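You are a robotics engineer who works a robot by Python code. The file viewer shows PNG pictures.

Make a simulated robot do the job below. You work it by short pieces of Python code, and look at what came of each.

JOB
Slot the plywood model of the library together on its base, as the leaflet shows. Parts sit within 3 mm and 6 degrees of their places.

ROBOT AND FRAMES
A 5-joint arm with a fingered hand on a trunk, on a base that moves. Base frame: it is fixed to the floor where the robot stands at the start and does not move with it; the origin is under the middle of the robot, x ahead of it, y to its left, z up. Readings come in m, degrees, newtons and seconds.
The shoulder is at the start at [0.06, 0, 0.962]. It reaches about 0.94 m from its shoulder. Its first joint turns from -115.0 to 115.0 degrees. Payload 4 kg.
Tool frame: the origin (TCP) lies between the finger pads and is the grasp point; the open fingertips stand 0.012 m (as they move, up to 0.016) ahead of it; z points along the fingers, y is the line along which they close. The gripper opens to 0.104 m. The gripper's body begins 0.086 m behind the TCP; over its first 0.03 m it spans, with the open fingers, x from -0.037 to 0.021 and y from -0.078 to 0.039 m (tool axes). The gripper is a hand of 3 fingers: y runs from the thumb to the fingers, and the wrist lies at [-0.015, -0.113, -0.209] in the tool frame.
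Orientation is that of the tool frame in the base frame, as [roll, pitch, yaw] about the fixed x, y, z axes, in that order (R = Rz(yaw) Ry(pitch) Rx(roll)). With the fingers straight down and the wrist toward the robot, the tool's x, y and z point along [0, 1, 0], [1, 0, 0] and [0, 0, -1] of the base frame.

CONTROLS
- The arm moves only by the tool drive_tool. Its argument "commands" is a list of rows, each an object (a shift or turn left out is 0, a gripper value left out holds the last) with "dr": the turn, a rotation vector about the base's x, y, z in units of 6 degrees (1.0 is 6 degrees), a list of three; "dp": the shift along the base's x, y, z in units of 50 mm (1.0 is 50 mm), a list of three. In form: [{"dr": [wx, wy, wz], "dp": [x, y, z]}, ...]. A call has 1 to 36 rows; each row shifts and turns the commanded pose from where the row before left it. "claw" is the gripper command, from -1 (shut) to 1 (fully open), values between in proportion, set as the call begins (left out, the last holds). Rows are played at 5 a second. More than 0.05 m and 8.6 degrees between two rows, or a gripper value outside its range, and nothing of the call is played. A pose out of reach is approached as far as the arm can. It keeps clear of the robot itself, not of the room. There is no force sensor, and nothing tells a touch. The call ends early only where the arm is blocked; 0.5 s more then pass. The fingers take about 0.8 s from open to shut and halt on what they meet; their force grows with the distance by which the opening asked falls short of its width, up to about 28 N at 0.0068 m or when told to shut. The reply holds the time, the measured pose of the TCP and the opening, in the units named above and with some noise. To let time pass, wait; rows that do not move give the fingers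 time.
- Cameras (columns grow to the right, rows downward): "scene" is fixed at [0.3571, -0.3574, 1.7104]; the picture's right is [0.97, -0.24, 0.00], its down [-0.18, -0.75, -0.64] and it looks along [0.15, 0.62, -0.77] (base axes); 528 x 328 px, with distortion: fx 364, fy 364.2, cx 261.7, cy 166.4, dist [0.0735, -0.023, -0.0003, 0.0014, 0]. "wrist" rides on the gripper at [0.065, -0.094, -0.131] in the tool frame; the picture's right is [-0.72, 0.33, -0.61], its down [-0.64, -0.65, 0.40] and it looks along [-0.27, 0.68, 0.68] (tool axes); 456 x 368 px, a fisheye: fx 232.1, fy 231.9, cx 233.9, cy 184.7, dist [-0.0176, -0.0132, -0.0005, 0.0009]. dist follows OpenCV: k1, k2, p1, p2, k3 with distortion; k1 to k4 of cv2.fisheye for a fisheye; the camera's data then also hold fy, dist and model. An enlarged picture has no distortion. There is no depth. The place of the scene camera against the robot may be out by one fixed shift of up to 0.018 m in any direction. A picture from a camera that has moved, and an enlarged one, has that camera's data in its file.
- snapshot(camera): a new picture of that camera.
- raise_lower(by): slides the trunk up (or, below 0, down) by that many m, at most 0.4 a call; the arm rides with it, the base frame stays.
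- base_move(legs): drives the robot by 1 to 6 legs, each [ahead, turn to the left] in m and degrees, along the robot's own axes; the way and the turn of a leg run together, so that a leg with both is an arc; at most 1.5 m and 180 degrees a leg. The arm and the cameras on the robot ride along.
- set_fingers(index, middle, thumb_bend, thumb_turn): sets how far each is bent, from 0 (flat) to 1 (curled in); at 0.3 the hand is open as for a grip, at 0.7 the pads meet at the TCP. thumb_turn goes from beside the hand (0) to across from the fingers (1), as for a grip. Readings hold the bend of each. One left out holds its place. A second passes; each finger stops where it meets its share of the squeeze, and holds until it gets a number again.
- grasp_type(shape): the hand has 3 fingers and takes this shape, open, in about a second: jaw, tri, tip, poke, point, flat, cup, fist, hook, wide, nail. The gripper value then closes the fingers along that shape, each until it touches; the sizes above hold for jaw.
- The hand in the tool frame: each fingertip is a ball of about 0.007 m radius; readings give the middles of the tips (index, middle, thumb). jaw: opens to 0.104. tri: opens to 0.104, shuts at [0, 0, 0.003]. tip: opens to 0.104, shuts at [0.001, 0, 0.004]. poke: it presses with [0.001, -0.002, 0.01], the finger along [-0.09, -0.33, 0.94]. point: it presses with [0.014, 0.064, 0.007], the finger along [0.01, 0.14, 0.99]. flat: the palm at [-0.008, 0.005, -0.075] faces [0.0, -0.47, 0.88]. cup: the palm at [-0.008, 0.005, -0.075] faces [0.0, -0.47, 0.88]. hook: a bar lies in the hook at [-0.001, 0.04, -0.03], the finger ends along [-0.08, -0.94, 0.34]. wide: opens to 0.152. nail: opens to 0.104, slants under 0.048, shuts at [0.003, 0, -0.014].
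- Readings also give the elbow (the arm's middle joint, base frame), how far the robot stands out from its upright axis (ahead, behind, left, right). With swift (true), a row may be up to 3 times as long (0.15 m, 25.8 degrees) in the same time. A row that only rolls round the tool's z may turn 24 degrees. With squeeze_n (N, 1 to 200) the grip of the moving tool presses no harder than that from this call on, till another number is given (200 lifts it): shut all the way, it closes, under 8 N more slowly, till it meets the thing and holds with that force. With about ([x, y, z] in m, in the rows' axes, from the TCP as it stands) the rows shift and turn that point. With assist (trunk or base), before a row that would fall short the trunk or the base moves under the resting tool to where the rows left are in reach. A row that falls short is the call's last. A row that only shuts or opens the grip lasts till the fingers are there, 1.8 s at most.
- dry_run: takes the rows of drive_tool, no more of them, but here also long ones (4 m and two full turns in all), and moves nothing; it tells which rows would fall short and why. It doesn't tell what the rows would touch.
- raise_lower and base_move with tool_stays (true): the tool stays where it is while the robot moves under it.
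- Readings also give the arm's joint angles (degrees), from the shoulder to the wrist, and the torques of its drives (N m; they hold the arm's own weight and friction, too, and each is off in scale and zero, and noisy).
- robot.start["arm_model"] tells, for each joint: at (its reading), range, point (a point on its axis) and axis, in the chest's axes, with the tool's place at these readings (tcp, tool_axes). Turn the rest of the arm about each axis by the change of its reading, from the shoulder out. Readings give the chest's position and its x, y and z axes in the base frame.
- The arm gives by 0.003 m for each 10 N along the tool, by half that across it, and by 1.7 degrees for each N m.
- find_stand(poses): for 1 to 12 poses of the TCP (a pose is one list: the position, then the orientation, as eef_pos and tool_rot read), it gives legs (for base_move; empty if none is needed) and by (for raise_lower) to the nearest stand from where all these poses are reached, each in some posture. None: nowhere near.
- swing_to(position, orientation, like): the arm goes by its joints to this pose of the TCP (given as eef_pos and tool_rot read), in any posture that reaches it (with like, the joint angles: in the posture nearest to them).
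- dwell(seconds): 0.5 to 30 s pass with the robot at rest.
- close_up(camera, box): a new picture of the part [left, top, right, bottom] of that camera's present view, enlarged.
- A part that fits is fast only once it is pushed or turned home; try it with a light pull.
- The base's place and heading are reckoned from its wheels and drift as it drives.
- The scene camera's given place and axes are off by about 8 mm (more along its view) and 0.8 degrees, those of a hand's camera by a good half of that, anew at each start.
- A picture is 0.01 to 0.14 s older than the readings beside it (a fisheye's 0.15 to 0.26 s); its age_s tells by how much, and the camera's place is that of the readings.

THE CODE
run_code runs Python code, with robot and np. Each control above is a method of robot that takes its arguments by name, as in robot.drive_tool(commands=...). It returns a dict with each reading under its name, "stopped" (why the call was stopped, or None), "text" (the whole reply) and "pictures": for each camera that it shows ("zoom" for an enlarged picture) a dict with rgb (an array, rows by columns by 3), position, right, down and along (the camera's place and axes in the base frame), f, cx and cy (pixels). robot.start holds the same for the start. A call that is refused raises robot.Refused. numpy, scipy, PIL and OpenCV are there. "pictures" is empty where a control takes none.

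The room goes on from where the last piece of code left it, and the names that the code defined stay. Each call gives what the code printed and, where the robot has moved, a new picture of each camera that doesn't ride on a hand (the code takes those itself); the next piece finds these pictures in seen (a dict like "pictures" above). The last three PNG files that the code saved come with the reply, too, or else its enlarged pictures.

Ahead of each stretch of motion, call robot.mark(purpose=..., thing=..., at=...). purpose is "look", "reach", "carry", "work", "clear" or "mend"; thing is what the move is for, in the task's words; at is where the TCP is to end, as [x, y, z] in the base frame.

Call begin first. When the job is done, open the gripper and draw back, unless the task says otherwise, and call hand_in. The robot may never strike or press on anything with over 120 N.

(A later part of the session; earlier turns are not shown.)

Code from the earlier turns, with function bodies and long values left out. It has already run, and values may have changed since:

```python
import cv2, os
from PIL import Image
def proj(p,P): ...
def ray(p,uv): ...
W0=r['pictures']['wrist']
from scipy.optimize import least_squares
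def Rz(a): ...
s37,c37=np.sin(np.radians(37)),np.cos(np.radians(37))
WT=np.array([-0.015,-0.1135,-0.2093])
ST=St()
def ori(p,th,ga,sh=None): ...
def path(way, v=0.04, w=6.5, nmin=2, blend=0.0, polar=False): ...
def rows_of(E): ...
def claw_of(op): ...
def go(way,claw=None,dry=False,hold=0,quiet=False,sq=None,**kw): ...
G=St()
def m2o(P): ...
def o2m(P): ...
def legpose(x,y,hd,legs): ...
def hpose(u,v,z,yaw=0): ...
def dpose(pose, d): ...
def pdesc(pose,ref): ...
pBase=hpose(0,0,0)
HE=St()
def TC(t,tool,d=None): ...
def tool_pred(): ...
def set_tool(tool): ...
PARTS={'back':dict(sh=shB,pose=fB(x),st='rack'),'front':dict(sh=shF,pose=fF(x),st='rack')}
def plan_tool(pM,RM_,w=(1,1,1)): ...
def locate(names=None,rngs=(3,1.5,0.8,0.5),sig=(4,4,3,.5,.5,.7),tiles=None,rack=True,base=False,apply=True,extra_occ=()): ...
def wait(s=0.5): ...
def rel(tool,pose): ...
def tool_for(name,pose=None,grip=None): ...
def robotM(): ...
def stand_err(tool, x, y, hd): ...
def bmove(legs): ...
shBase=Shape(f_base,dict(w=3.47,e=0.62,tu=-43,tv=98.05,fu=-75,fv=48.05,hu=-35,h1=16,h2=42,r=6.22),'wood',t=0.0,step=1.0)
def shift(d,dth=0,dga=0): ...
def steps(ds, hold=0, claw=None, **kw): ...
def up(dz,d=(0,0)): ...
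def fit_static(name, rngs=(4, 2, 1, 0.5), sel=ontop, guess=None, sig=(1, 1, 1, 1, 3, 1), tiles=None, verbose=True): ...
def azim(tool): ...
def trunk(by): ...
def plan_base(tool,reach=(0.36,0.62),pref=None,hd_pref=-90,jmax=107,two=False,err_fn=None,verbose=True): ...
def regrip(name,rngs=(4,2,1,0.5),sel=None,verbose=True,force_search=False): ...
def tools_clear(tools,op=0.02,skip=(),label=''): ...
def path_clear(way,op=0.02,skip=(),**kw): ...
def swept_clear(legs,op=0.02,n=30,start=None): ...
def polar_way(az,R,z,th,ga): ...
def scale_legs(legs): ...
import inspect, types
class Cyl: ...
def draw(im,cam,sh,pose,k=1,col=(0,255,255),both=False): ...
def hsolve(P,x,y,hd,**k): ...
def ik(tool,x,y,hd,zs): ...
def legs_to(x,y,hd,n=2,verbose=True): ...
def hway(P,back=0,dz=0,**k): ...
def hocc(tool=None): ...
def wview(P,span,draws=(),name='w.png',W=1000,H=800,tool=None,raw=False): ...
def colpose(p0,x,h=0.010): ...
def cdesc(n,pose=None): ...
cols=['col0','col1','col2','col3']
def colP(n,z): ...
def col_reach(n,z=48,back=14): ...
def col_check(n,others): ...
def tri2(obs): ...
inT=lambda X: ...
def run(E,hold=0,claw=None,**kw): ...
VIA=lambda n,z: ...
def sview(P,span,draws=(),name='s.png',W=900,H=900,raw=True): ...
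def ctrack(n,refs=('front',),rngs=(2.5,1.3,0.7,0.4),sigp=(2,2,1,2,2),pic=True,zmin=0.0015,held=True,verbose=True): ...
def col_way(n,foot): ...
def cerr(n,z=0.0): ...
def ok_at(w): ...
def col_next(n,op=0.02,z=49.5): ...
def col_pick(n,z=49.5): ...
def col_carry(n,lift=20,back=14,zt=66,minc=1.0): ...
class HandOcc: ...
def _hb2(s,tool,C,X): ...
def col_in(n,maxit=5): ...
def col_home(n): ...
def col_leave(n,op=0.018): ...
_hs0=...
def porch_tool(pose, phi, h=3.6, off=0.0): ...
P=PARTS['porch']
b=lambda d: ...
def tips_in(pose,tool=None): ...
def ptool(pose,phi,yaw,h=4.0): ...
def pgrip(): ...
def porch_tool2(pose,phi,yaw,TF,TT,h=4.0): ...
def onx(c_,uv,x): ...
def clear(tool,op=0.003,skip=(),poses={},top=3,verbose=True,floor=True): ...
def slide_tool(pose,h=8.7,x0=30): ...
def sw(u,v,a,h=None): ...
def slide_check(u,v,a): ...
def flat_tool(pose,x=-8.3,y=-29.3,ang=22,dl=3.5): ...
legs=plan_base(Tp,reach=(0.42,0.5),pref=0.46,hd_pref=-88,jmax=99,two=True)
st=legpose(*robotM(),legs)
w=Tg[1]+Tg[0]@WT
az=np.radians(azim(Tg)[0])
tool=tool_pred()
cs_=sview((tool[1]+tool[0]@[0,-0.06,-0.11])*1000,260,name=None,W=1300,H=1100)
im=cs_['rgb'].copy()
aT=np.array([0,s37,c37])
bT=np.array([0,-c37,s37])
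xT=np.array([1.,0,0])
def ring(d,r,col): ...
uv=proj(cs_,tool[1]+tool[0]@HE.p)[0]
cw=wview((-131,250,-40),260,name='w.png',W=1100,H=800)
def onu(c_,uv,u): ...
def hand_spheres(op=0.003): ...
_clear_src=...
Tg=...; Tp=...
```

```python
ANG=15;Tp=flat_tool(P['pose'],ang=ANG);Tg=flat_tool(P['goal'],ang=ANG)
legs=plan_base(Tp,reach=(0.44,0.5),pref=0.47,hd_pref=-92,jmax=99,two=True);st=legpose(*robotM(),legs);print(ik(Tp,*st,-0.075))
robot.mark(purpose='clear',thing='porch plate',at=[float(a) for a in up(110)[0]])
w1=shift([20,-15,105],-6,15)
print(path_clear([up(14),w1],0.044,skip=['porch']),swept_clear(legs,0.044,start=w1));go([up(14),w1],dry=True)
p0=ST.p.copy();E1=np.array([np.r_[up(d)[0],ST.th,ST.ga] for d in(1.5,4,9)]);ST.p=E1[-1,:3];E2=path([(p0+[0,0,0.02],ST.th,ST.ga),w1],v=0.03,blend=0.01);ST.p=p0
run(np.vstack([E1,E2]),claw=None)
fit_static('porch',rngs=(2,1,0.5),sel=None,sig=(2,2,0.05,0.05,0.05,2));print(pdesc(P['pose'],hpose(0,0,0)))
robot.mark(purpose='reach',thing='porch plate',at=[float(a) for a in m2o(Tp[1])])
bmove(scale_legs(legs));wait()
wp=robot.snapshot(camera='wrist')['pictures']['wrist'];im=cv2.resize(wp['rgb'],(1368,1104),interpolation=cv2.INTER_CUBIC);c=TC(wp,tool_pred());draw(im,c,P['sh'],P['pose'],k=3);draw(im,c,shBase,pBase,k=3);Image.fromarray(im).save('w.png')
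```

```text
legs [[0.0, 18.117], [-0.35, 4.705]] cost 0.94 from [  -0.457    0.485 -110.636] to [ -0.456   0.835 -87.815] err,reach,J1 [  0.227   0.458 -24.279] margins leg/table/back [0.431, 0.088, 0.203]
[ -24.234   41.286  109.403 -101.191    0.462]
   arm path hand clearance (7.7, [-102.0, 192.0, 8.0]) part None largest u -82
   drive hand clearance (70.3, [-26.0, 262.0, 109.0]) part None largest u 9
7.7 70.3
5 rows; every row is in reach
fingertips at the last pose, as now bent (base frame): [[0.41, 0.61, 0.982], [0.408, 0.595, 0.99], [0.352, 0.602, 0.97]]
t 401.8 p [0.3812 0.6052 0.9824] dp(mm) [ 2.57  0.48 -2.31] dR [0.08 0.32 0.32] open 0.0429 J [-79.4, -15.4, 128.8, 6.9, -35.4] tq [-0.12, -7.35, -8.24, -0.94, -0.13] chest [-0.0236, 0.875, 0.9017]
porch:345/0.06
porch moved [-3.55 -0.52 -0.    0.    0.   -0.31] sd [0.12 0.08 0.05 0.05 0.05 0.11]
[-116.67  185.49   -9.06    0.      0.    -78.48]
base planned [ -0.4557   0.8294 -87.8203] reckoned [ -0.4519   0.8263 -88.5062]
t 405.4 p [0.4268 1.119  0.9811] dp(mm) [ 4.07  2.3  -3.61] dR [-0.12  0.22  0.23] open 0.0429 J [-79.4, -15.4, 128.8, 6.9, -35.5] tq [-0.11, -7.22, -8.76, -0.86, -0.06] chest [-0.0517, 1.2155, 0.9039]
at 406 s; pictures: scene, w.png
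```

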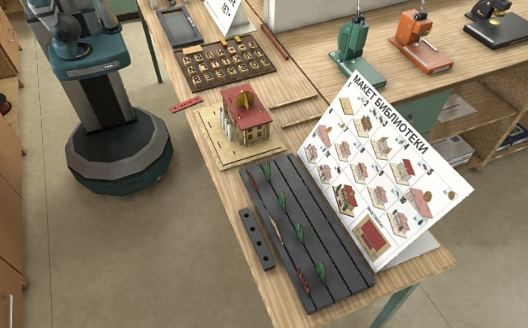

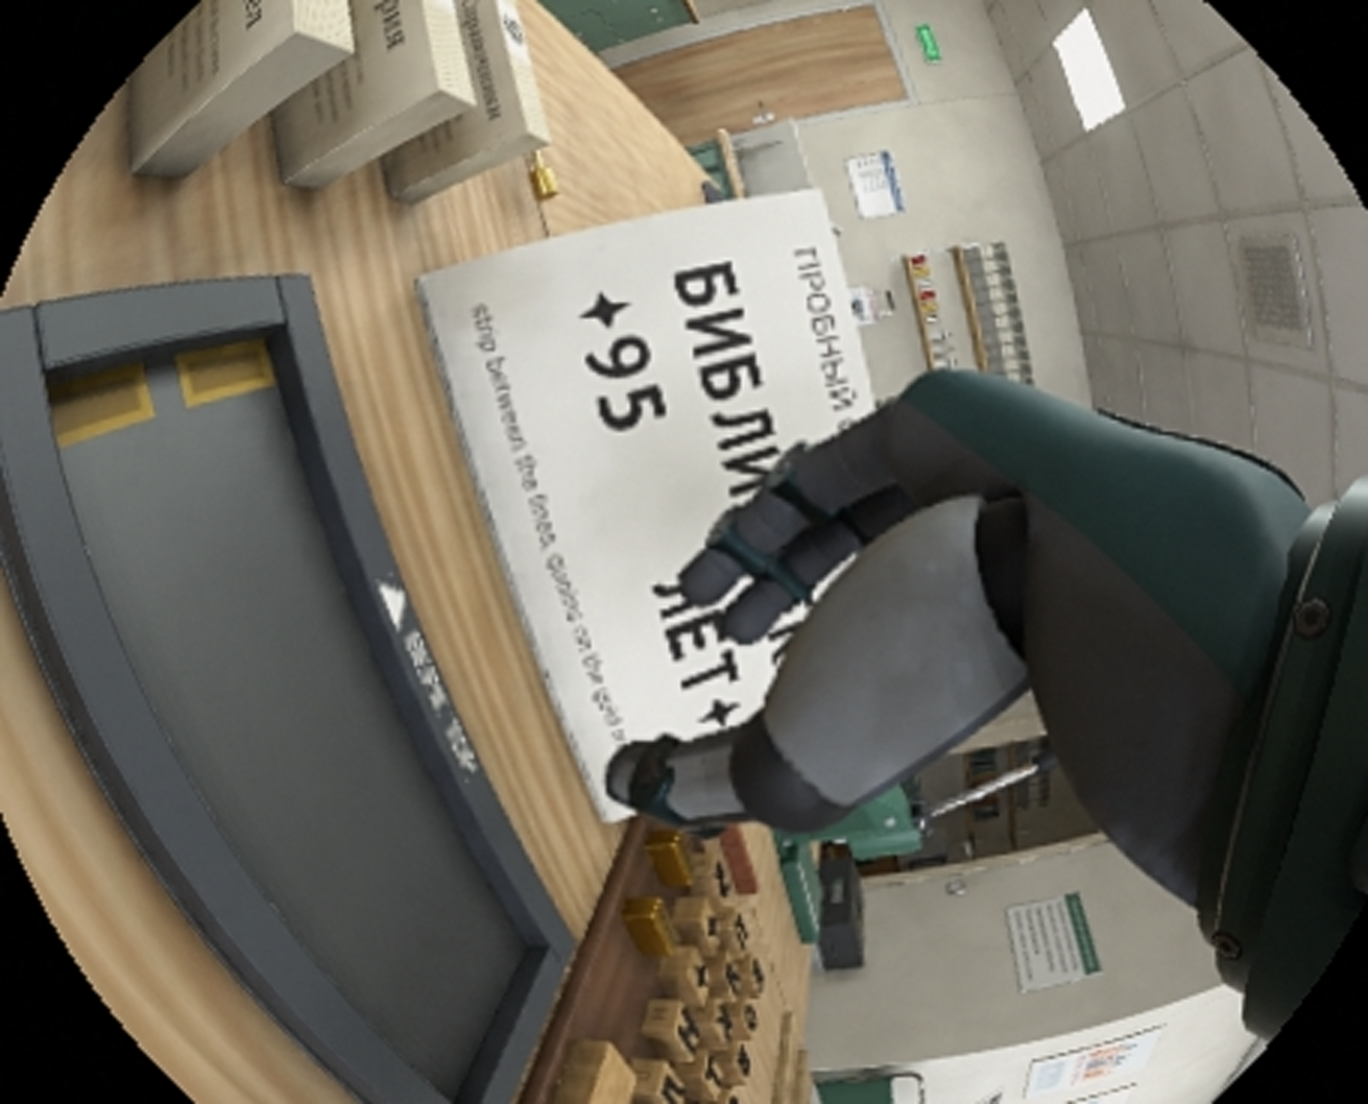

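```python
Tp=flat_tool(P['pose'],ang=ANG);print(stand_err(Tp,*robotM()))
th0=ST.th;ST.th,ga0=50.,ST.ga;ST.ga=0.;wb,e=plan_tool(Tp[1]-Tp[0][:,2]*0.08+[-0.012,0,0],Tp[0],(3,3,1));ST.th,ST.ga=th0,ga0;print(wb,e)
wh=(wb[0]+[0,0,0.10],wb[1],wb[2])
way=[polar_way(-38,0.46,0.125,112,-22),polar_way(-60,0.55,0.115,76,-6),wh]
m=path_clear(way,0.044,polar=True,blend=0.04);go(way,dry=True,polar=True,blend=0.04,w=7.5)
m2=tools_clear([(G.tilt@Rz(-G.a)@ori(*wh)[0],o2m(wh[0])-[0,0,z]) for z in np.linspace(0,0.1,11)],0.024)
if min(m,m2)>28:
    go(way,polar=True,blend=0.04,v=0.04,w=7.5,claw=claw_of(0.024));trunk(-0.10);wait()
    wp=robot.snapshot(camera='wrist')['pictures']['wrist'];im=cv2.resize(wp['rgb'],(1368,1104),interpolation=cv2.INTER_CUBIC);c=TC(wp,tool_pred());draw(im,c,P['sh'],P['pose'],k=3)
    for n in cols+['roof','sideL']:draw(im,c,PARTS[n]['sh'],PARTS[n]['pose'],k=3)
    Image.fromarray(im).save('w.png');c=sview(tool_pred()[1]*1000+[10,-30,0],240,['porch'],raw=False)
```

```text
(np.float64(0.07170145231100378), np.float64(0.44723828244438785), np.float64(-24.832364554119124))
(array([0.2572, 0.6788, 0.8621]), np.float64(49.72575015920352), np.float64(0.33540456695600646)) [ 0.0405 -0.0841 -1.0973]
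   arm path hand clearance (41.5, [-196.0, 262.0, 86.0]) part None largest u 10
17 rows; would fall short: row 5, 6, 13, 15, 17 (row 5: joint 2 at its end (1 is at the shoulder); short by 0.039 m and 7.0 degrees; another posture of the arm reaches the last pose; with assist the robot looks for a place from which the rows are in reach)
fingertips at the last pose, as now bent (base frame): [[0.267, 0.682, 0.988], [0.252, 0.673, 0.988], [0.263, 0.677, 0.929]]
    hand clearance (41.5, [-196.0, 262.0, 76.0]) part None largest u -196
17 rows; would fall short: row 5, 6, 13, 15, 17 (row 5: joint 2 at its end (1 is at the shoulder); short by 0.039 m and 7.0 degrees; another posture of the arm reaches the last pose; with assist the robot looks for a place from which the rows are in reach)
fingertips at the last pose, as now bent (base frame): [[0.267, 0.682, 0.988], [0.252, 0.673, 0.988], [0.263, 0.677, 0.929]]
Traceback (most recent call last):
  File "code163", line 8, in <module>
    go(way,polar=True,blend=0.04,v=0.04,w=7.5,claw=claw_of(0.024));trunk(-0.10);wait()
    ~~^^^^^^^^^^^^^^^^^^^^^^^^^^^^^^^^^^^^^^^^^^^^^^^^^^^^^^^^^^^^
  File "code11", line 69, in go
    if not dry: raise RuntimeError('not in reach')
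                ^^^^^^^^^^^^^^^^^^^^^^^^^^^^^^^^^^
RuntimeError: not in reach
at 406 s; pictures: scene
```

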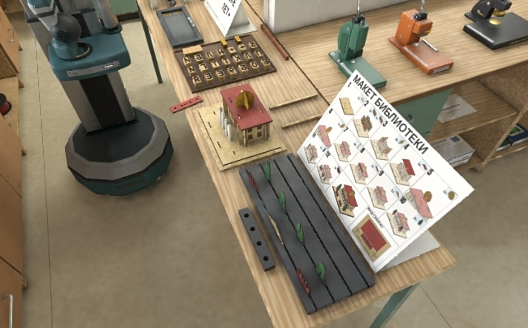

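```python
def why(w):
    rows,_,_=rows_of(np.array([np.r_[w[0],w[1],w[2]]]));return robot.dry_run(commands=rows)['text'].split('\n')[0][:170]
wt_=lambda w:(G.tilt@Rz(-G.a)@ori(*w)[0],o2m(w[0]))
zs=o2m(ST.sh)[2]
for back in(80,50,0):
    for dz in(0.10,0.14):
        T=(Tp[0],Tp[1]-Tp[0][:,2]*back/1000+[0,0,dz]);w=(m2o(T[1]),wb[1],wb[2]);print(back,dz,ik(wt_(w),*robotM(),zs),why(w))
for w in[polar_way(-38,0.52,0.115,112,-22),polar_way(-60,0.58,0.11,76,-6)]:print(ik(wt_(w),*robotM(),zs),why(w))
```

```text
80 0.1 [ -24.766   34.634  127.52  -112.65     0.374] would fall short: row 1 (row 1: joint 2 at its end (1 is at the shoulder); short by 0.434 m and 84.0 degrees; another posture of the arm reaches the last pose; with assis
80 0.14 [ -24.766   27.975  128.521 -106.992    0.369] would fall short: row 1 (row 1: joint 2 at its end (1 is at the shoulder); short by 0.442 m and 86.0 degrees; another posture of the arm reaches the last pose; with assis
50 0.1 [ -24.781   36.696  121.745 -108.937    0.403] would fall short: row 1 (row 1: joint 2 at its end (1 is at the shoulder); short by 0.452 m and 84.0 degrees; another posture of the arm reaches the last pose; with assis
50 0.14 [ -24.781   30.524  122.668 -103.688    0.399] would fall short: row 1 (row 1: joint 2 at its end (1 is at the shoulder); short by 0.452 m and 84.0 degrees; another posture of the arm reaches the last pose; with assis
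0 0.1 [ -24.803   40.66   111.574 -102.73     0.452] would fall short: row 1 (row 1: joint 2 at its end (1 is at the shoulder); short by 0.495 m and 86.0 degrees; another posture of the arm reaches the last pose; with assis
0 0.14 [-24.803  35.158 112.397 -98.051   0.448] would fall short: row 1 (row 1: joint 2 at its end (1 is at the shoulder); short by 0.495 m and 86.0 degrees; another posture of the arm reaches the last pose; with assis
[-50.539  -8.953 126.449  -5.627   0.38 ] every row is in reach
[-27.399  11.504 132.556 -68.275   0.348] would fall short: row 1 (row 1: joint 2 at its end (1 is at the shoulder); short by 0.408 m and 67.0 degrees; another posture of the arm reaches the last pose; with assis
at 406 s; pictures: scene
```

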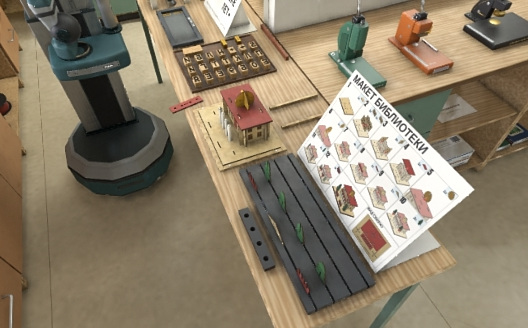

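```python
DZ=0.12;pb=Tp[1]-Tp[0][:,2]*0.065+[-0.016,0,0];wh=(m2o(pb+[0,0,DZ]),wb[1],wb[2])
way=[polar_way(-36,0.53,0.115,112,-22),polar_way(-58,0.605,0.115,76,-6),wh]
m=path_clear(way,0.044,polar=True,blend=0.04);go(way,dry=True,polar=True,blend=0.04,w=7.5)
print([ik(wt_((e[:3],e[3],e[4])),*robotM(),zs)[:4].round().tolist() for e in path(way,polar=True,blend=0.04,w=7.5)])
m2=tools_clear([(G.tilt@Rz(-G.a)@ori(*wh)[0],o2m(wh[0])-[0,0,z]) for z in np.linspace(0,DZ,11)],0.024)
```

```text
arm path hand clearance (33.8, [-178.0, 249.0, 109.0]) part None largest u 13
18 rows; every row is in reach
fingertips at the last pose, as now bent (base frame): [[0.27, 0.668, 1.009], [0.256, 0.66, 1.009], [0.266, 0.663, 0.95]]
[[-78.0, -15.0, 129.0, 6.0], [-74.0, -14.0, 128.0, 4.0], [-69.0, -13.0, 128.0, 2.0], [-65.0, -11.0, 127.0, -0.0], [-60.0, -10.0, 126.0, -2.0], [-56.0, -9.0, 126.0, -4.0], [-52.0, -7.0, 126.0, -8.0], [-49.0, -6.0, 127.0, -15.0], [-45.0, -3.0, 128.0, -24.0], [-42.0, -1.0, 129.0, -34.0], [-38.0, 3.0, 130.0, -43.0], [-35.0, 7.0, 130.0, -53.0], [-31.0, 12.0, 129.0, -62.0], [-29.0, 16.0, 129.0, -73.0], [-27.0, 20.0, 129.0, -85.0], [-25.0, 25.0, 129.0, -96.0], [-24.0, 30.0, 127.0, -105.0], [-23.0, 32.0, 127.0, -109.0]]
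    hand clearance (37.9, [-194.0, 249.0, 83.0]) part None largest u -194
at 406 s; pictures: scene
```

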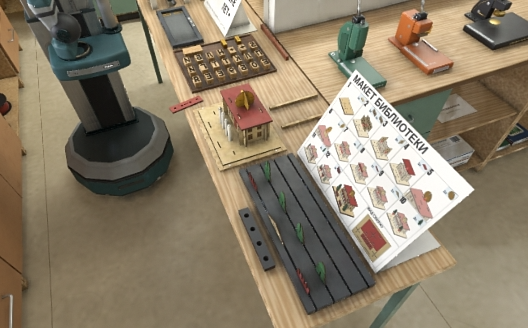

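```python
go(way,polar=True,blend=0.04,v=0.04,w=7.5,claw=claw_of(0.024));trunk(-DZ);wait()
wp=robot.snapshot(camera='wrist')['pictures']['wrist'];im=cv2.resize(wp['rgb'],(1368,1104),interpolation=cv2.INTER_CUBIC);c=TC(wp,tool_pred());draw(im,c,P['sh'],P['pose'],k=3,both=True)
for n in cols+['roof','sideL']:draw(im,c,PARTS[n]['sh'],PARTS[n]['pose'],k=3)
Image.fromarray(im).save('w.png');c=sview(tool_pred()[1]*1000+[20,-30,0],240,['porch'],raw=False);cs_=c
print(tool_pred()[1],ST.r['fingertips'])
```

```text
t 409.9 p [0.2647 0.6661 0.9807] dp(mm) [ 3.53  0.42 -2.27] dR [-0.03  0.4  -0.04] open 0.0229 J [-23.6, 31.8, 126.6, -108.5, -0.1] tq [-0.4, -16.67, -5.17, -0.8, -0.08] chest [-0.0517, 1.2155, 0.9039]
trunk -0.118
t 411.9 p [0.2654 0.6655 0.8601] dp(mm) [ 4.23 -0.18 -2.87] dR [-0.03  0.4  -0.04] open 0.0229 J [-23.7, 32.2, 126.5, -108.8, -0.1] tq [-0.05, -16.8, -5.03, -0.84, -0.1] chest [-0.0504, 1.2152, 0.7859]
[-0.1935  0.2489 -0.0132] [[0.0058, 0.0182, 0.0037], [-0.0111, 0.0193, 0.0042], [0.0005, -0.0204, 0.0021]]
at 412 s; pictures: scene, w.png, s.png
```

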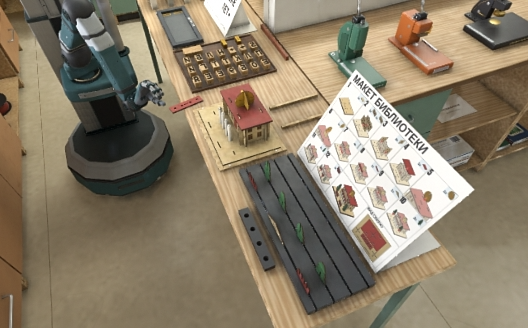

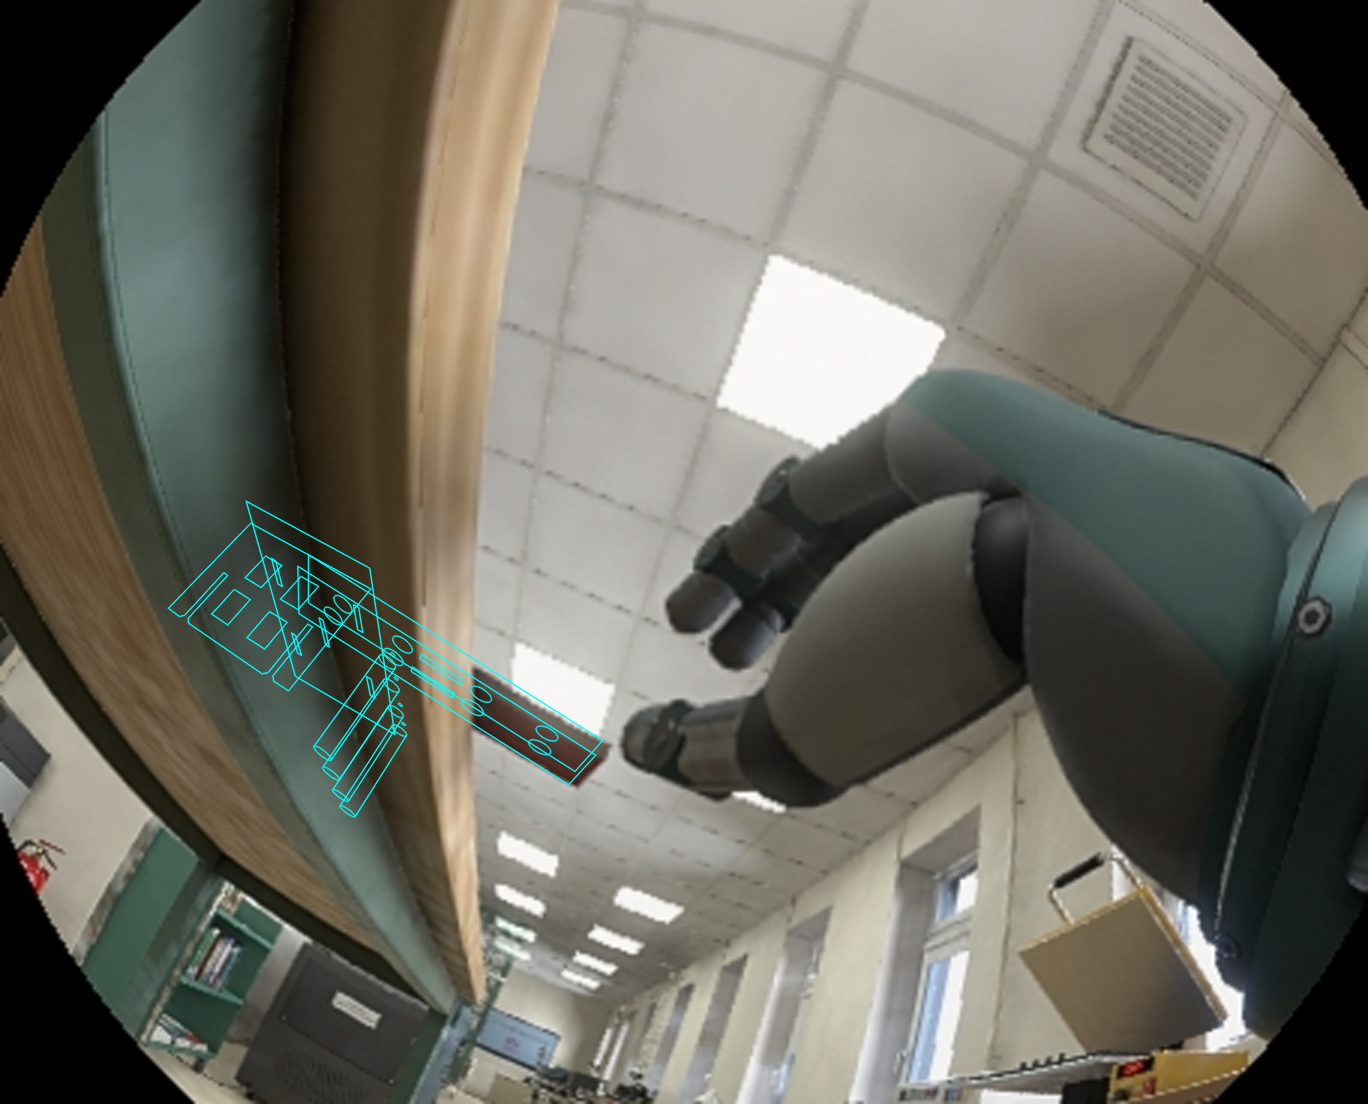

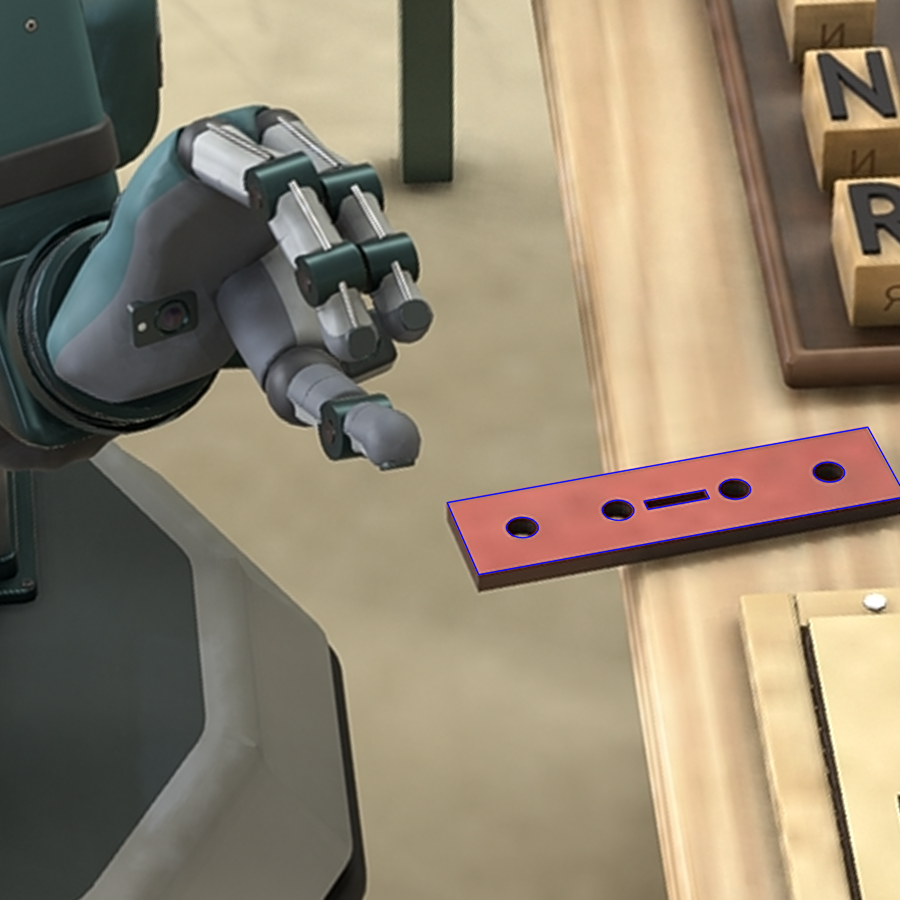

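```python
cw=wview((-150,180,-10),80,draws=[],W=1200,H=800);im=cw['rgb'].copy();im=np.clip(255*(im/255.)**0.6,0,255).astype(np.uint8);im2=im.copy();draw(im2,cw,P['sh'],P['pose'],both=True);Image.fromarray(np.vstack([im[200:650],im2[200:650]])).save('w.png')
tool=tool_pred();cs_=sview(tool[1]*1000,80,name=None,W=800,H=800);im=cs_['rgb'].copy()
for f_ in ST.r['fingertips']:
    X=tool[1]+tool[0]@f_;uv=proj(cs_,X)[0];cv2.circle(im,tuple(int(round(a)) for a in uv),int(0.007*cs_['f']/((X-cs_['position'])@cs_['along'])),(0,255,255),1);print(uv)
Image.fromarray(im).save('s.png')
```

```text
[463.5666 251.8341]
[314.7798 294.7245]
[420.2798 574.029 ]
at 412 s; pictures: w.png, s.png
```

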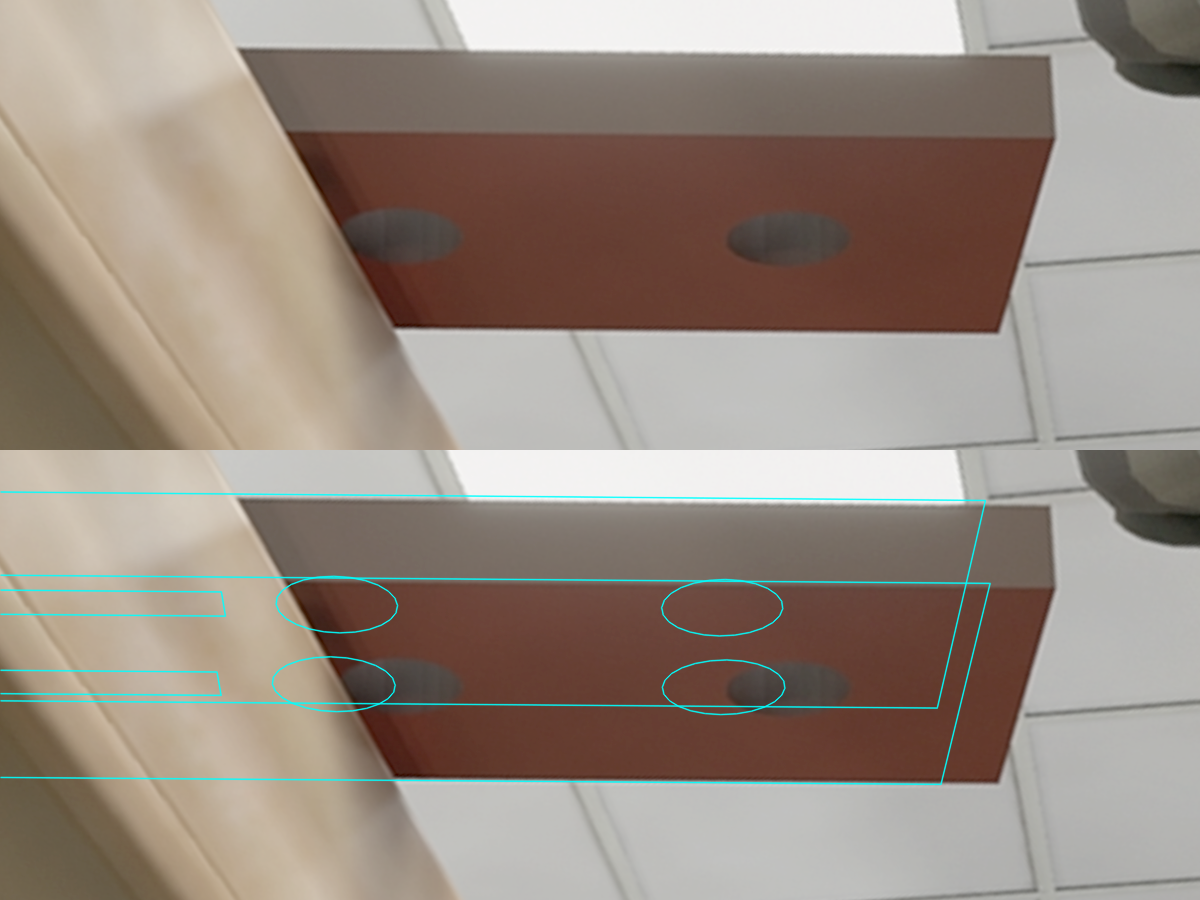

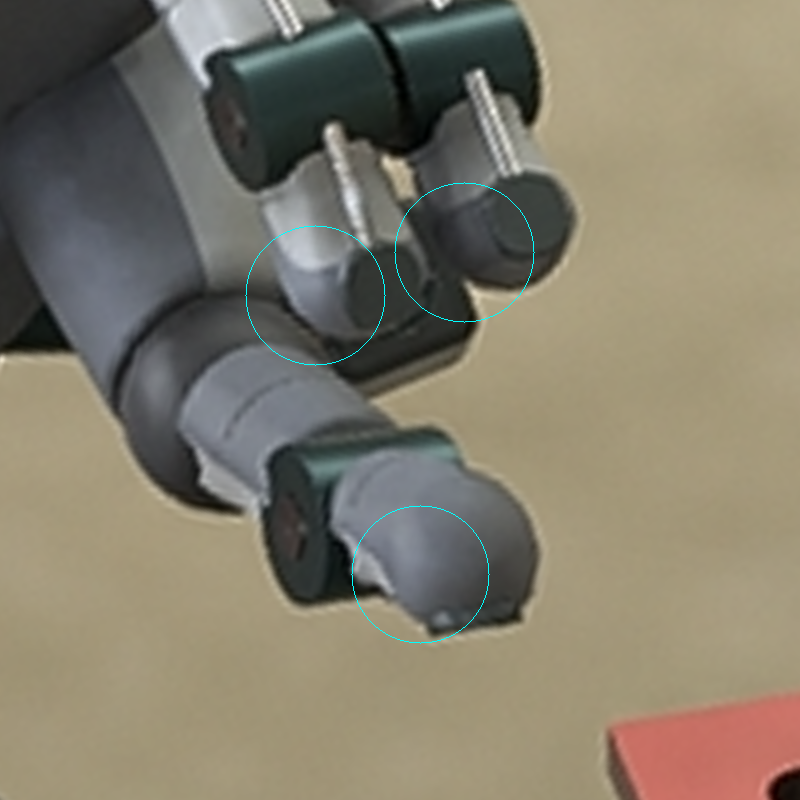

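```python
PW=np.array([[-15.04,-58.1,-3],[-15.04,-58.1,3],[15.04,-58.1,-3],[0,-42,-3],[0,-16,-3]])/1000@P['pose'][0].T+P['pose'][1];uvW=np.array([[1054,338],[1049,257],[998,532],[788,438],[401,435]])
uvS=np.array([[508,220],[355,268],[460,545]]);Ft=np.array(ST.r['fingertips']);tool=tool_pred()
def F(x):
    t=dpose(tool,x);Xw=tool[1]+(PW-t[1])@t[0]@tool[0].T
    return np.r_[(proj(cw,Xw)-uvW).ravel()/1.5,(proj(cs_,t[1]+Ft@t[0].T)-uvS).ravel()/7,x[:2]/10,x[2]/2,x[3:]/[.3,.3,.6]]
s=least_squares(F,np.zeros(6));print(s.x.round(2),s.fun.round(1));set_tool(dpose(tool,s.x));print(stand_err(Tp,*robotM()))
Tp=flat_tool(P['pose'],ang=ANG);w2_,e=plan_tool(Tp[1],Tp[0],(3,3,1));print(e)
way=[(m2o(Tp[1]-Tp[0][:,2]*0.024+[-0.001,0,0.0014]),w2_[1],w2_[2])]
if path_clear(way,0.023)>3:
    go(way,v=0.02);wait()
class TableOcc:
    def blocks(s,pose,C,X):
        t=np.linspace(0,0.995,120)[None,:,None];Q=(C+(X-C)[:,None,:]*t)*1000
        return ((Q[...,0]>-134.5)&(Q[...,2]<-12.3)&(Q[...,2]>-44)).any(1)|((np.abs(Q[...,1])<147)&(Q[...,0]>-106)&(Q[...,2]<-4)&(Q[...,2]>-13)).any(1)|((np.abs(Q[...,1])<131)&(Q[...,0]>-91)&(Q[...,2]<0.5)&(Q[...,2]>-13)).any(1)
tool=locate(['porch'],rngs=(2.5,1.3,0.7,0.4),sig=(2,2,1.5,.2,.2,.3),rack=False,base=False,extra_occ=hocc()+[(TableOcc(),None)]);print(tips_in(P['pose']))
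cw=wview((-150,190,-10),90,draws=['porch'],W=1000,H=700);cs_=sview(tool[1]*1000+[10,-10,0],100,['porch'],name=None,W=800,H=800);im=cs_['rgb'].copy()
for f_ in ST.r['fingertips']:
    X=tool[1]+tool[0]@f_;uv=proj(cs_,X)[0];cv2.circle(im,tuple(int(round(a)) for a in uv),int(0.007*cs_['f']/((X-cs_['position'])@cs_['along'])),(0,255,255),1)
Image.fromarray(im).save('s.png')
```

```text
[ 4.12  3.89 -0.58  0.55  0.13 -0.24] [ 0.3  0.4  0.1 -0.5 -0.6  0.4 -0.7  0.4  1.  -0.1 -0.7  1.8 -0.   1.  -0.2  1.   0.4  0.4 -0.3  1.8  0.4 -0.4]
(np.float64(1.33793550319902), np.float64(0.44926603115573577), np.float64(-23.92242073440326))
[ 0.0333 -0.0684 -0.8639]
   arm path hand clearance (14.2, [-160.0, 212.0, -9.0]) part None largest u -160
t 413.7 p [0.2969 0.6284 0.8654] dp(mm) [ 2.65  0.1  -2.04] dR [ 0.14  0.21 -0.02] open 0.0229 J [-24.5, 36.1, 116.6, -103.3, 0.0] tq [-0.22, -18.99, -5.2, -0.69, -0.11] chest [-0.0504, 1.2151, 0.7858]
porch:41/0.14
tool moved vs prediction [-0.71  0.42  0.84 -0.02 -0.05  0.05] sd [0.24 1.02 0.67 0.17 0.19 0.28] 
 tool in M [-160.96  212.66   -8.49] rot [-51.94 -82.64 -48.98]
[[-34.4 -31.7  19. ]
 [-29.9 -48.   20.1]
 [-32.3 -36.6 -19.7]]
at 414 s; pictures: scene, w.png, s.png
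```

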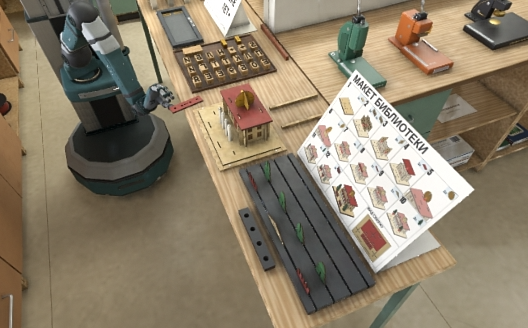

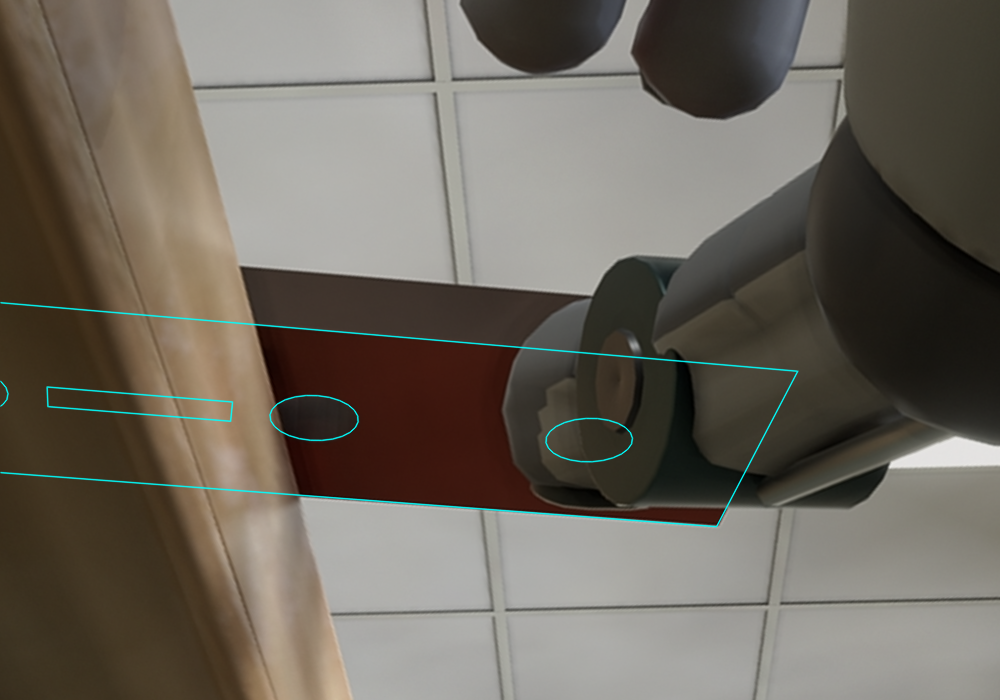

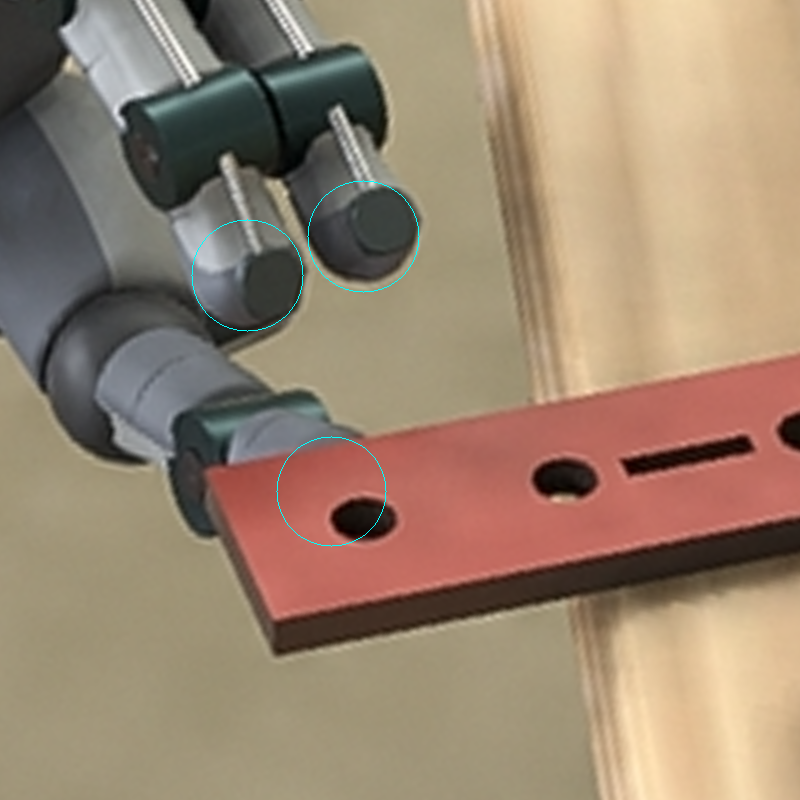

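```python
w2_,e=plan_tool(Tp[1]+[0,-0.0006,-0.0002],Tp[0],(3,3,1))
go([(w2_[0],ST.th,ST.ga)],v=0.009);wait()
tool=locate(['porch'],rngs=(2.5,1.3,0.7,0.4),sig=(1.5,1.5,1.0,.2,.2,.3),rack=False,base=False,extra_occ=hocc()+[(TableOcc(),None)]);print(tips_in(P['pose']),(rel(tool,P['pose'])[0][:,2]*57.3).round(1))
def tipview(span=100,off=(10,-10,0)):
    tool=tool_pred();cs_=sview(tool[1]*1000+off,span,name=None,W=800,H=700);im=cs_['rgb'].copy()
    for f_ in ST.r['fingertips']:
        X=tool[1]+tool[0]@f_;uv=proj(cs_,X)[0];cv2.circle(im,tuple(int(round(a)) for a in uv),int(0.007*cs_['f']/((X-cs_['position'])@cs_['along'])),(0,255,255),1)
    draw(im,cs_,P['sh'],P['pose'],col=(0,0,255));cw=wview(tool[1]*1000,span,name=None,W=800,H=700);im2=np.clip(255*(cw['rgb']/255.)**0.7,0,255).astype(np.uint8);draw(im2,cw,P['sh'],P['pose'])
    Image.fromarray(np.hstack([im2,im])).save('t.png')
tipview()
```

```text
t 415.8 p [0.3121 0.6071 0.8621] dp(mm) [ 3.27 -0.1  -4.36] dR [0.09 0.29 0.05] open 0.0229 J [-24.6, 39.0, 111.0, -100.7, -0.1] tq [-0.28, -19.18, -5.8, -0.79, -0.1] chest [-0.0504, 1.2152, 0.7858]
porch:9/0.04
tool moved vs prediction [ 0.41 -1.15 -0.68 -0.    0.   -0.01] sd [0.27 0.97 0.75 0.2  0.2  0.3 ] 
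 tool in M [-148.14  189.06  -10.15] rot [-51.85 -82.68 -48.88]
[[ -8.7 -23.9  17.3]
 [ -4.1 -40.2  18.4]
 [ -6.7 -28.8 -21.3]] [ 0.1 57.2  3.5]
at 416 s; pictures: scene, t.png
```

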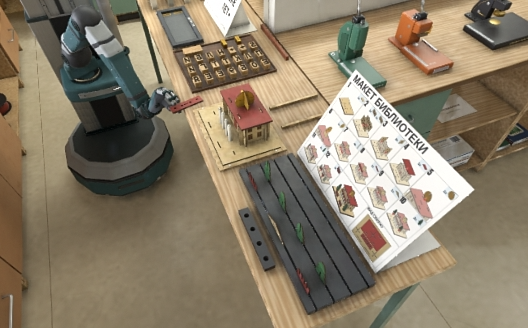

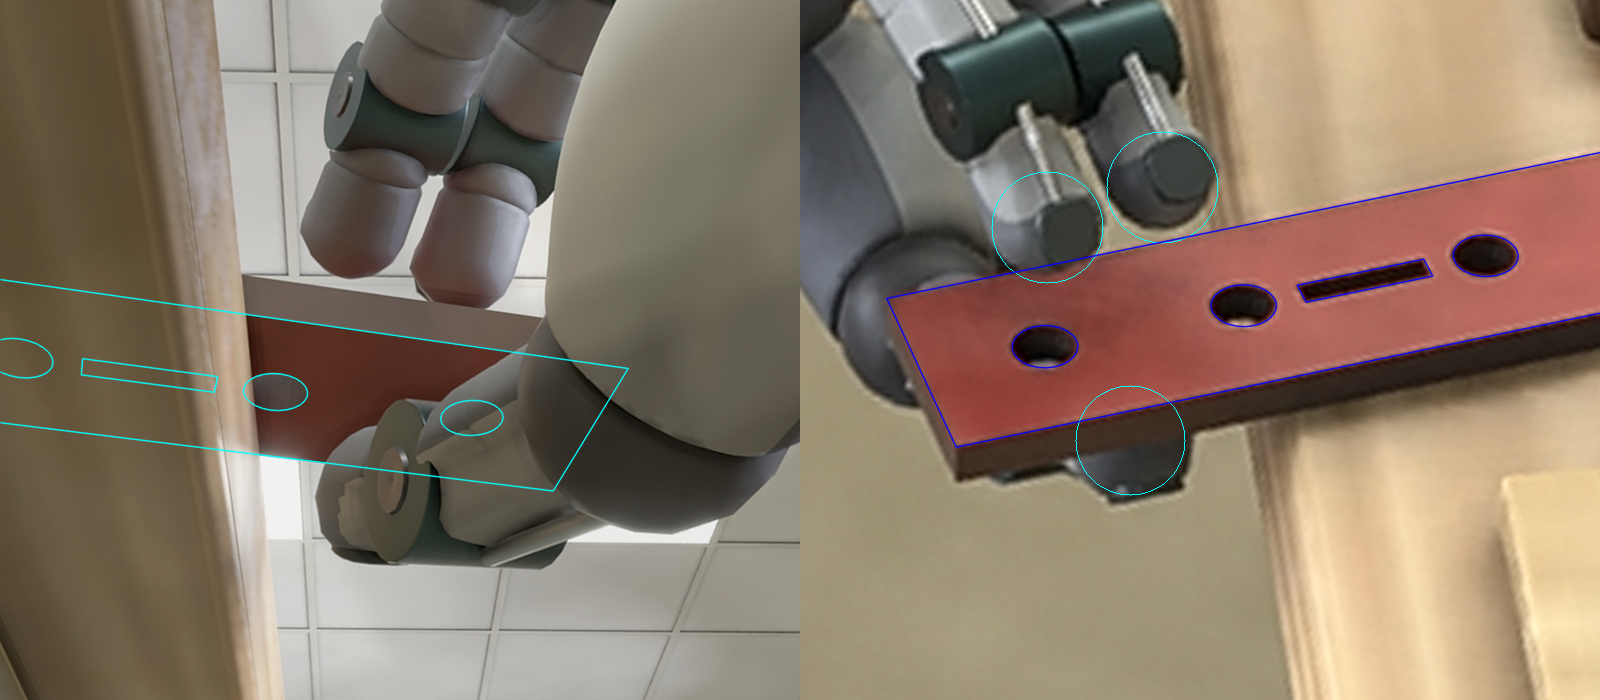

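```python
tl_=tool_pred();set_tool((tl_[0],tl_[1]+[-0.0003,0.0012,0.0002]))
steps([[0,0,0.8]],hold=3,claw=claw_of(0.001),squeeze_n=7);wait();print(ST.r['opening'],ST.r['bend'],ST.r['fingertips'])
fit_static('porch',rngs=(2,1,0.5),sel=None,sig=(1,1,0.5,1,1,1));P['grip']=rel(tool_pred(),P['pose']);tipview();print(tips_in(P['pose']))
```

```text
0.0 [0.68, 0.69, 0.7, 1.0] [[0.0058, 0.0089, 0.003], [-0.0113, 0.0085, 0.0035], [0.0004, -0.0082, 0.0031]]
porch:379/0.11
porch moved [ 0.48  0.68  0.78  2.94 -1.88 -4.75] sd [0.1  0.5  0.42 0.22 0.32 0.35]
[[ -7.8 -24.9   8.9]
 [ -1.8 -40.9   9.4]
 [ -4.2 -30.3  -7.8]]
at 419 s; pictures: scene, t.png
```

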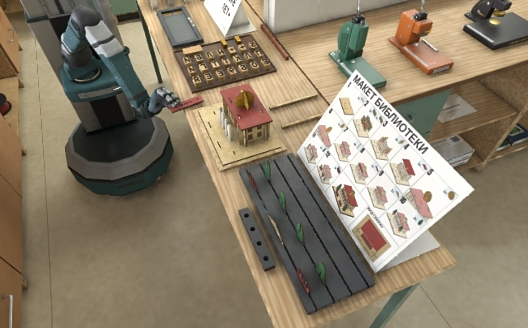

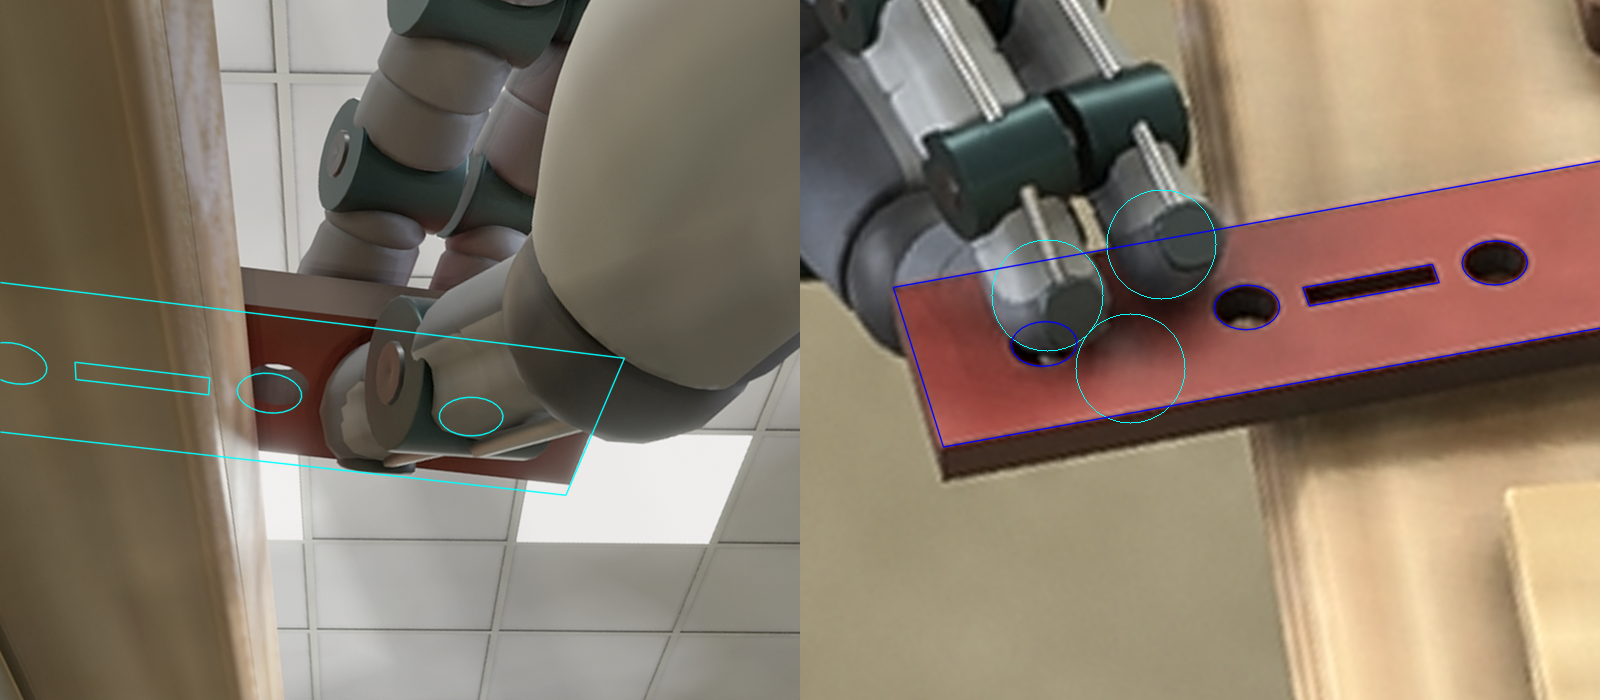

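```python
P['st']='held';robot.mark(purpose='carry',thing='porch plate',at=[float(a) for a in m2o(Tg[1])])
way=[up(20),shift([-22,20,70]),shift([-25,25,115])]
print(path_clear(way,0.006,blend=0.015));go(way,dry=True)
steps([[0,0,3],[0,0,9],[-1,1,18],[-5,5,32],[-12,12,50],[-18,18,72],[-22,22,94],[-24,24,108],[-25,25,114]]);wait()
P.pop('score',None);regrip('porch',rngs=(3,1.5,0.7,0.4),sel=lambda ab,K,X:~HandOcc(0.004,pad=0.5).blocks(tool_pred(),TC(W0,tool_pred())['position'],X));print(tips_in(P['pose']))
T_=tool_for('porch');print(azim(T_),T_[1]*1000);clear(T_,0.004,top=6)
```

```text
arm path hand clearance (6.9, [-148.0, 190.0, -5.0]) part (102.0, 'front', [-148.0, 190.0, -5.0]) largest u -148
6.9
5 rows; every row is in reach
fingertips at the last pose, as now bent (base frame): [[0.292, 0.63, 0.989], [0.277, 0.621, 0.988], [0.287, 0.627, 0.972]]
score 0.26 grip: rot about pinch,side,along [-13.89  94.   -18.03] TCP in part [ -9.2  -30.98  -2.52] 0.0 [0.68, 0.69, 0.7, 1.0] [[0.0058, 0.0089, 0.003], [-0.0113, 0.0085, 0.0035], [0.0004, -0.0082, 0.0031]]
[[ -9.2 -24.2   6.2]
 [ -2.9 -40.1   6.9]
 [ -5.7 -29.8 -10.5]]
(np.float64(22.99792120962888), np.float64(131.3962856309723)) [-44.2038 -30.9783  61.6827]
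  clearance [(-2.6, 'col1', 'middle0'), (1.4, 'col2', 'thumb0'), (3.3, 'table', 'flange'), (8.9, 'base', 'thumb2'), (17.2, 'roof', 'middle0'), (17.6, 'apron', 'thumb3')]
at 421 s; pictures: scene, g.png
```

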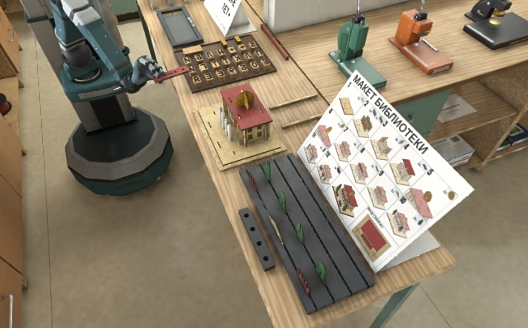

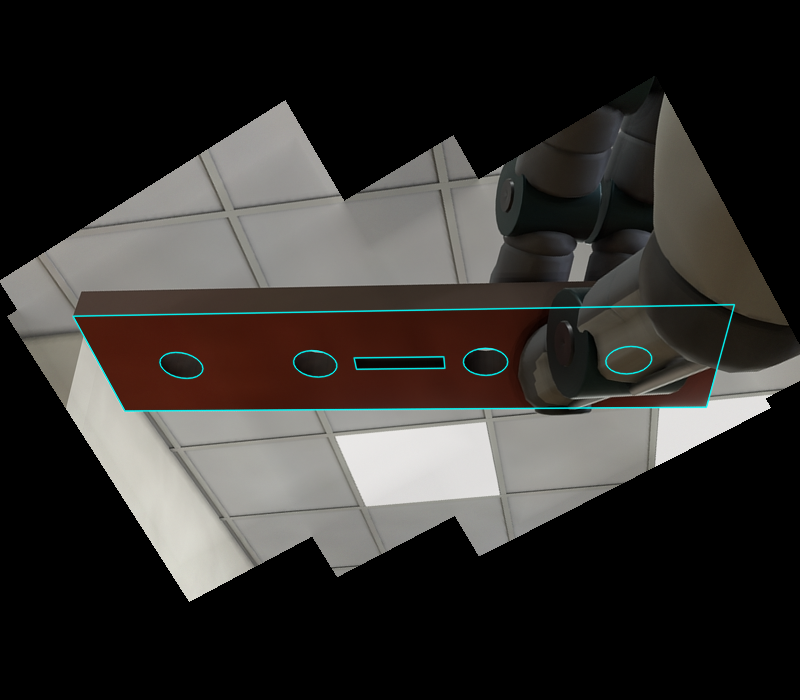

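```python
for tl_ in(0,2,3,4):
    T_=tool_for('porch',dpose(P['goal'],[0,0,0,0,tl_,0]));print(tl_,np.round(azim(T_),1),end='');clear(T_,0.004,top=4,skip=['col1','col2'])
TILT=3;T_=tool_for('porch',dpose(P['goal'],[0,0,0,0,TILT,0]))
legs=plan_base(T_,reach=(0.39,0.44),pref=0.41,hd_pref=-72,jmax=97,two=True);st=legpose(*robotM(),legs);print(ik(T_,*st,o2m(ST.sh)[2]))
print(swept_clear(legs,0.004))
```

```text
0 [ 23.  131.4]  clearance [(3.3, 'table', 'flange'), (8.9, 'base', 'thumb2'), (17.2, 'roof', 'middle0'), (17.6, 'apron', 'thumb3')]
2 [ 22.3 129.6]  clearance [(6.0, 'table', 'flange'), (11.2, 'base', 'thumb2'), (17.0, 'roof', 'middle0'), (20.6, 'apron', 'thumb3')]
3 [ 22.  128.6]  clearance [(7.4, 'table', 'flange'), (12.5, 'base', 'thumb2'), (16.8, 'roof', 'middle0'), (22.0, 'apron', 'thumb3')]
4 [ 21.7 127.7]  clearance [(9.0, 'table', 'flange'), (13.7, 'base', 'thumb2'), (16.7, 'roof', 'middle0'), (23.5, 'apron', 'thumb3')]
legs [[1.06, -20.244], [0.0, 34.225]] cost 2.06 from [ -0.445   0.831 -88.715] to [ -0.607  -0.211 -74.735] err,reach,J1 [ -0.029   0.39  -97.031] margins leg/table/back [0.289, 0.101, 0.053]
[-97.12   21.045 124.097 -93.767   0.392]
   drive hand clearance (21.4, [-180.0, 177.0, 105.0]) part (83.8, 'col0', [-203.0, 62.0, 105.0]) largest u -180
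21.4
at 421 s; pictures: none, as the robot has not moved
```

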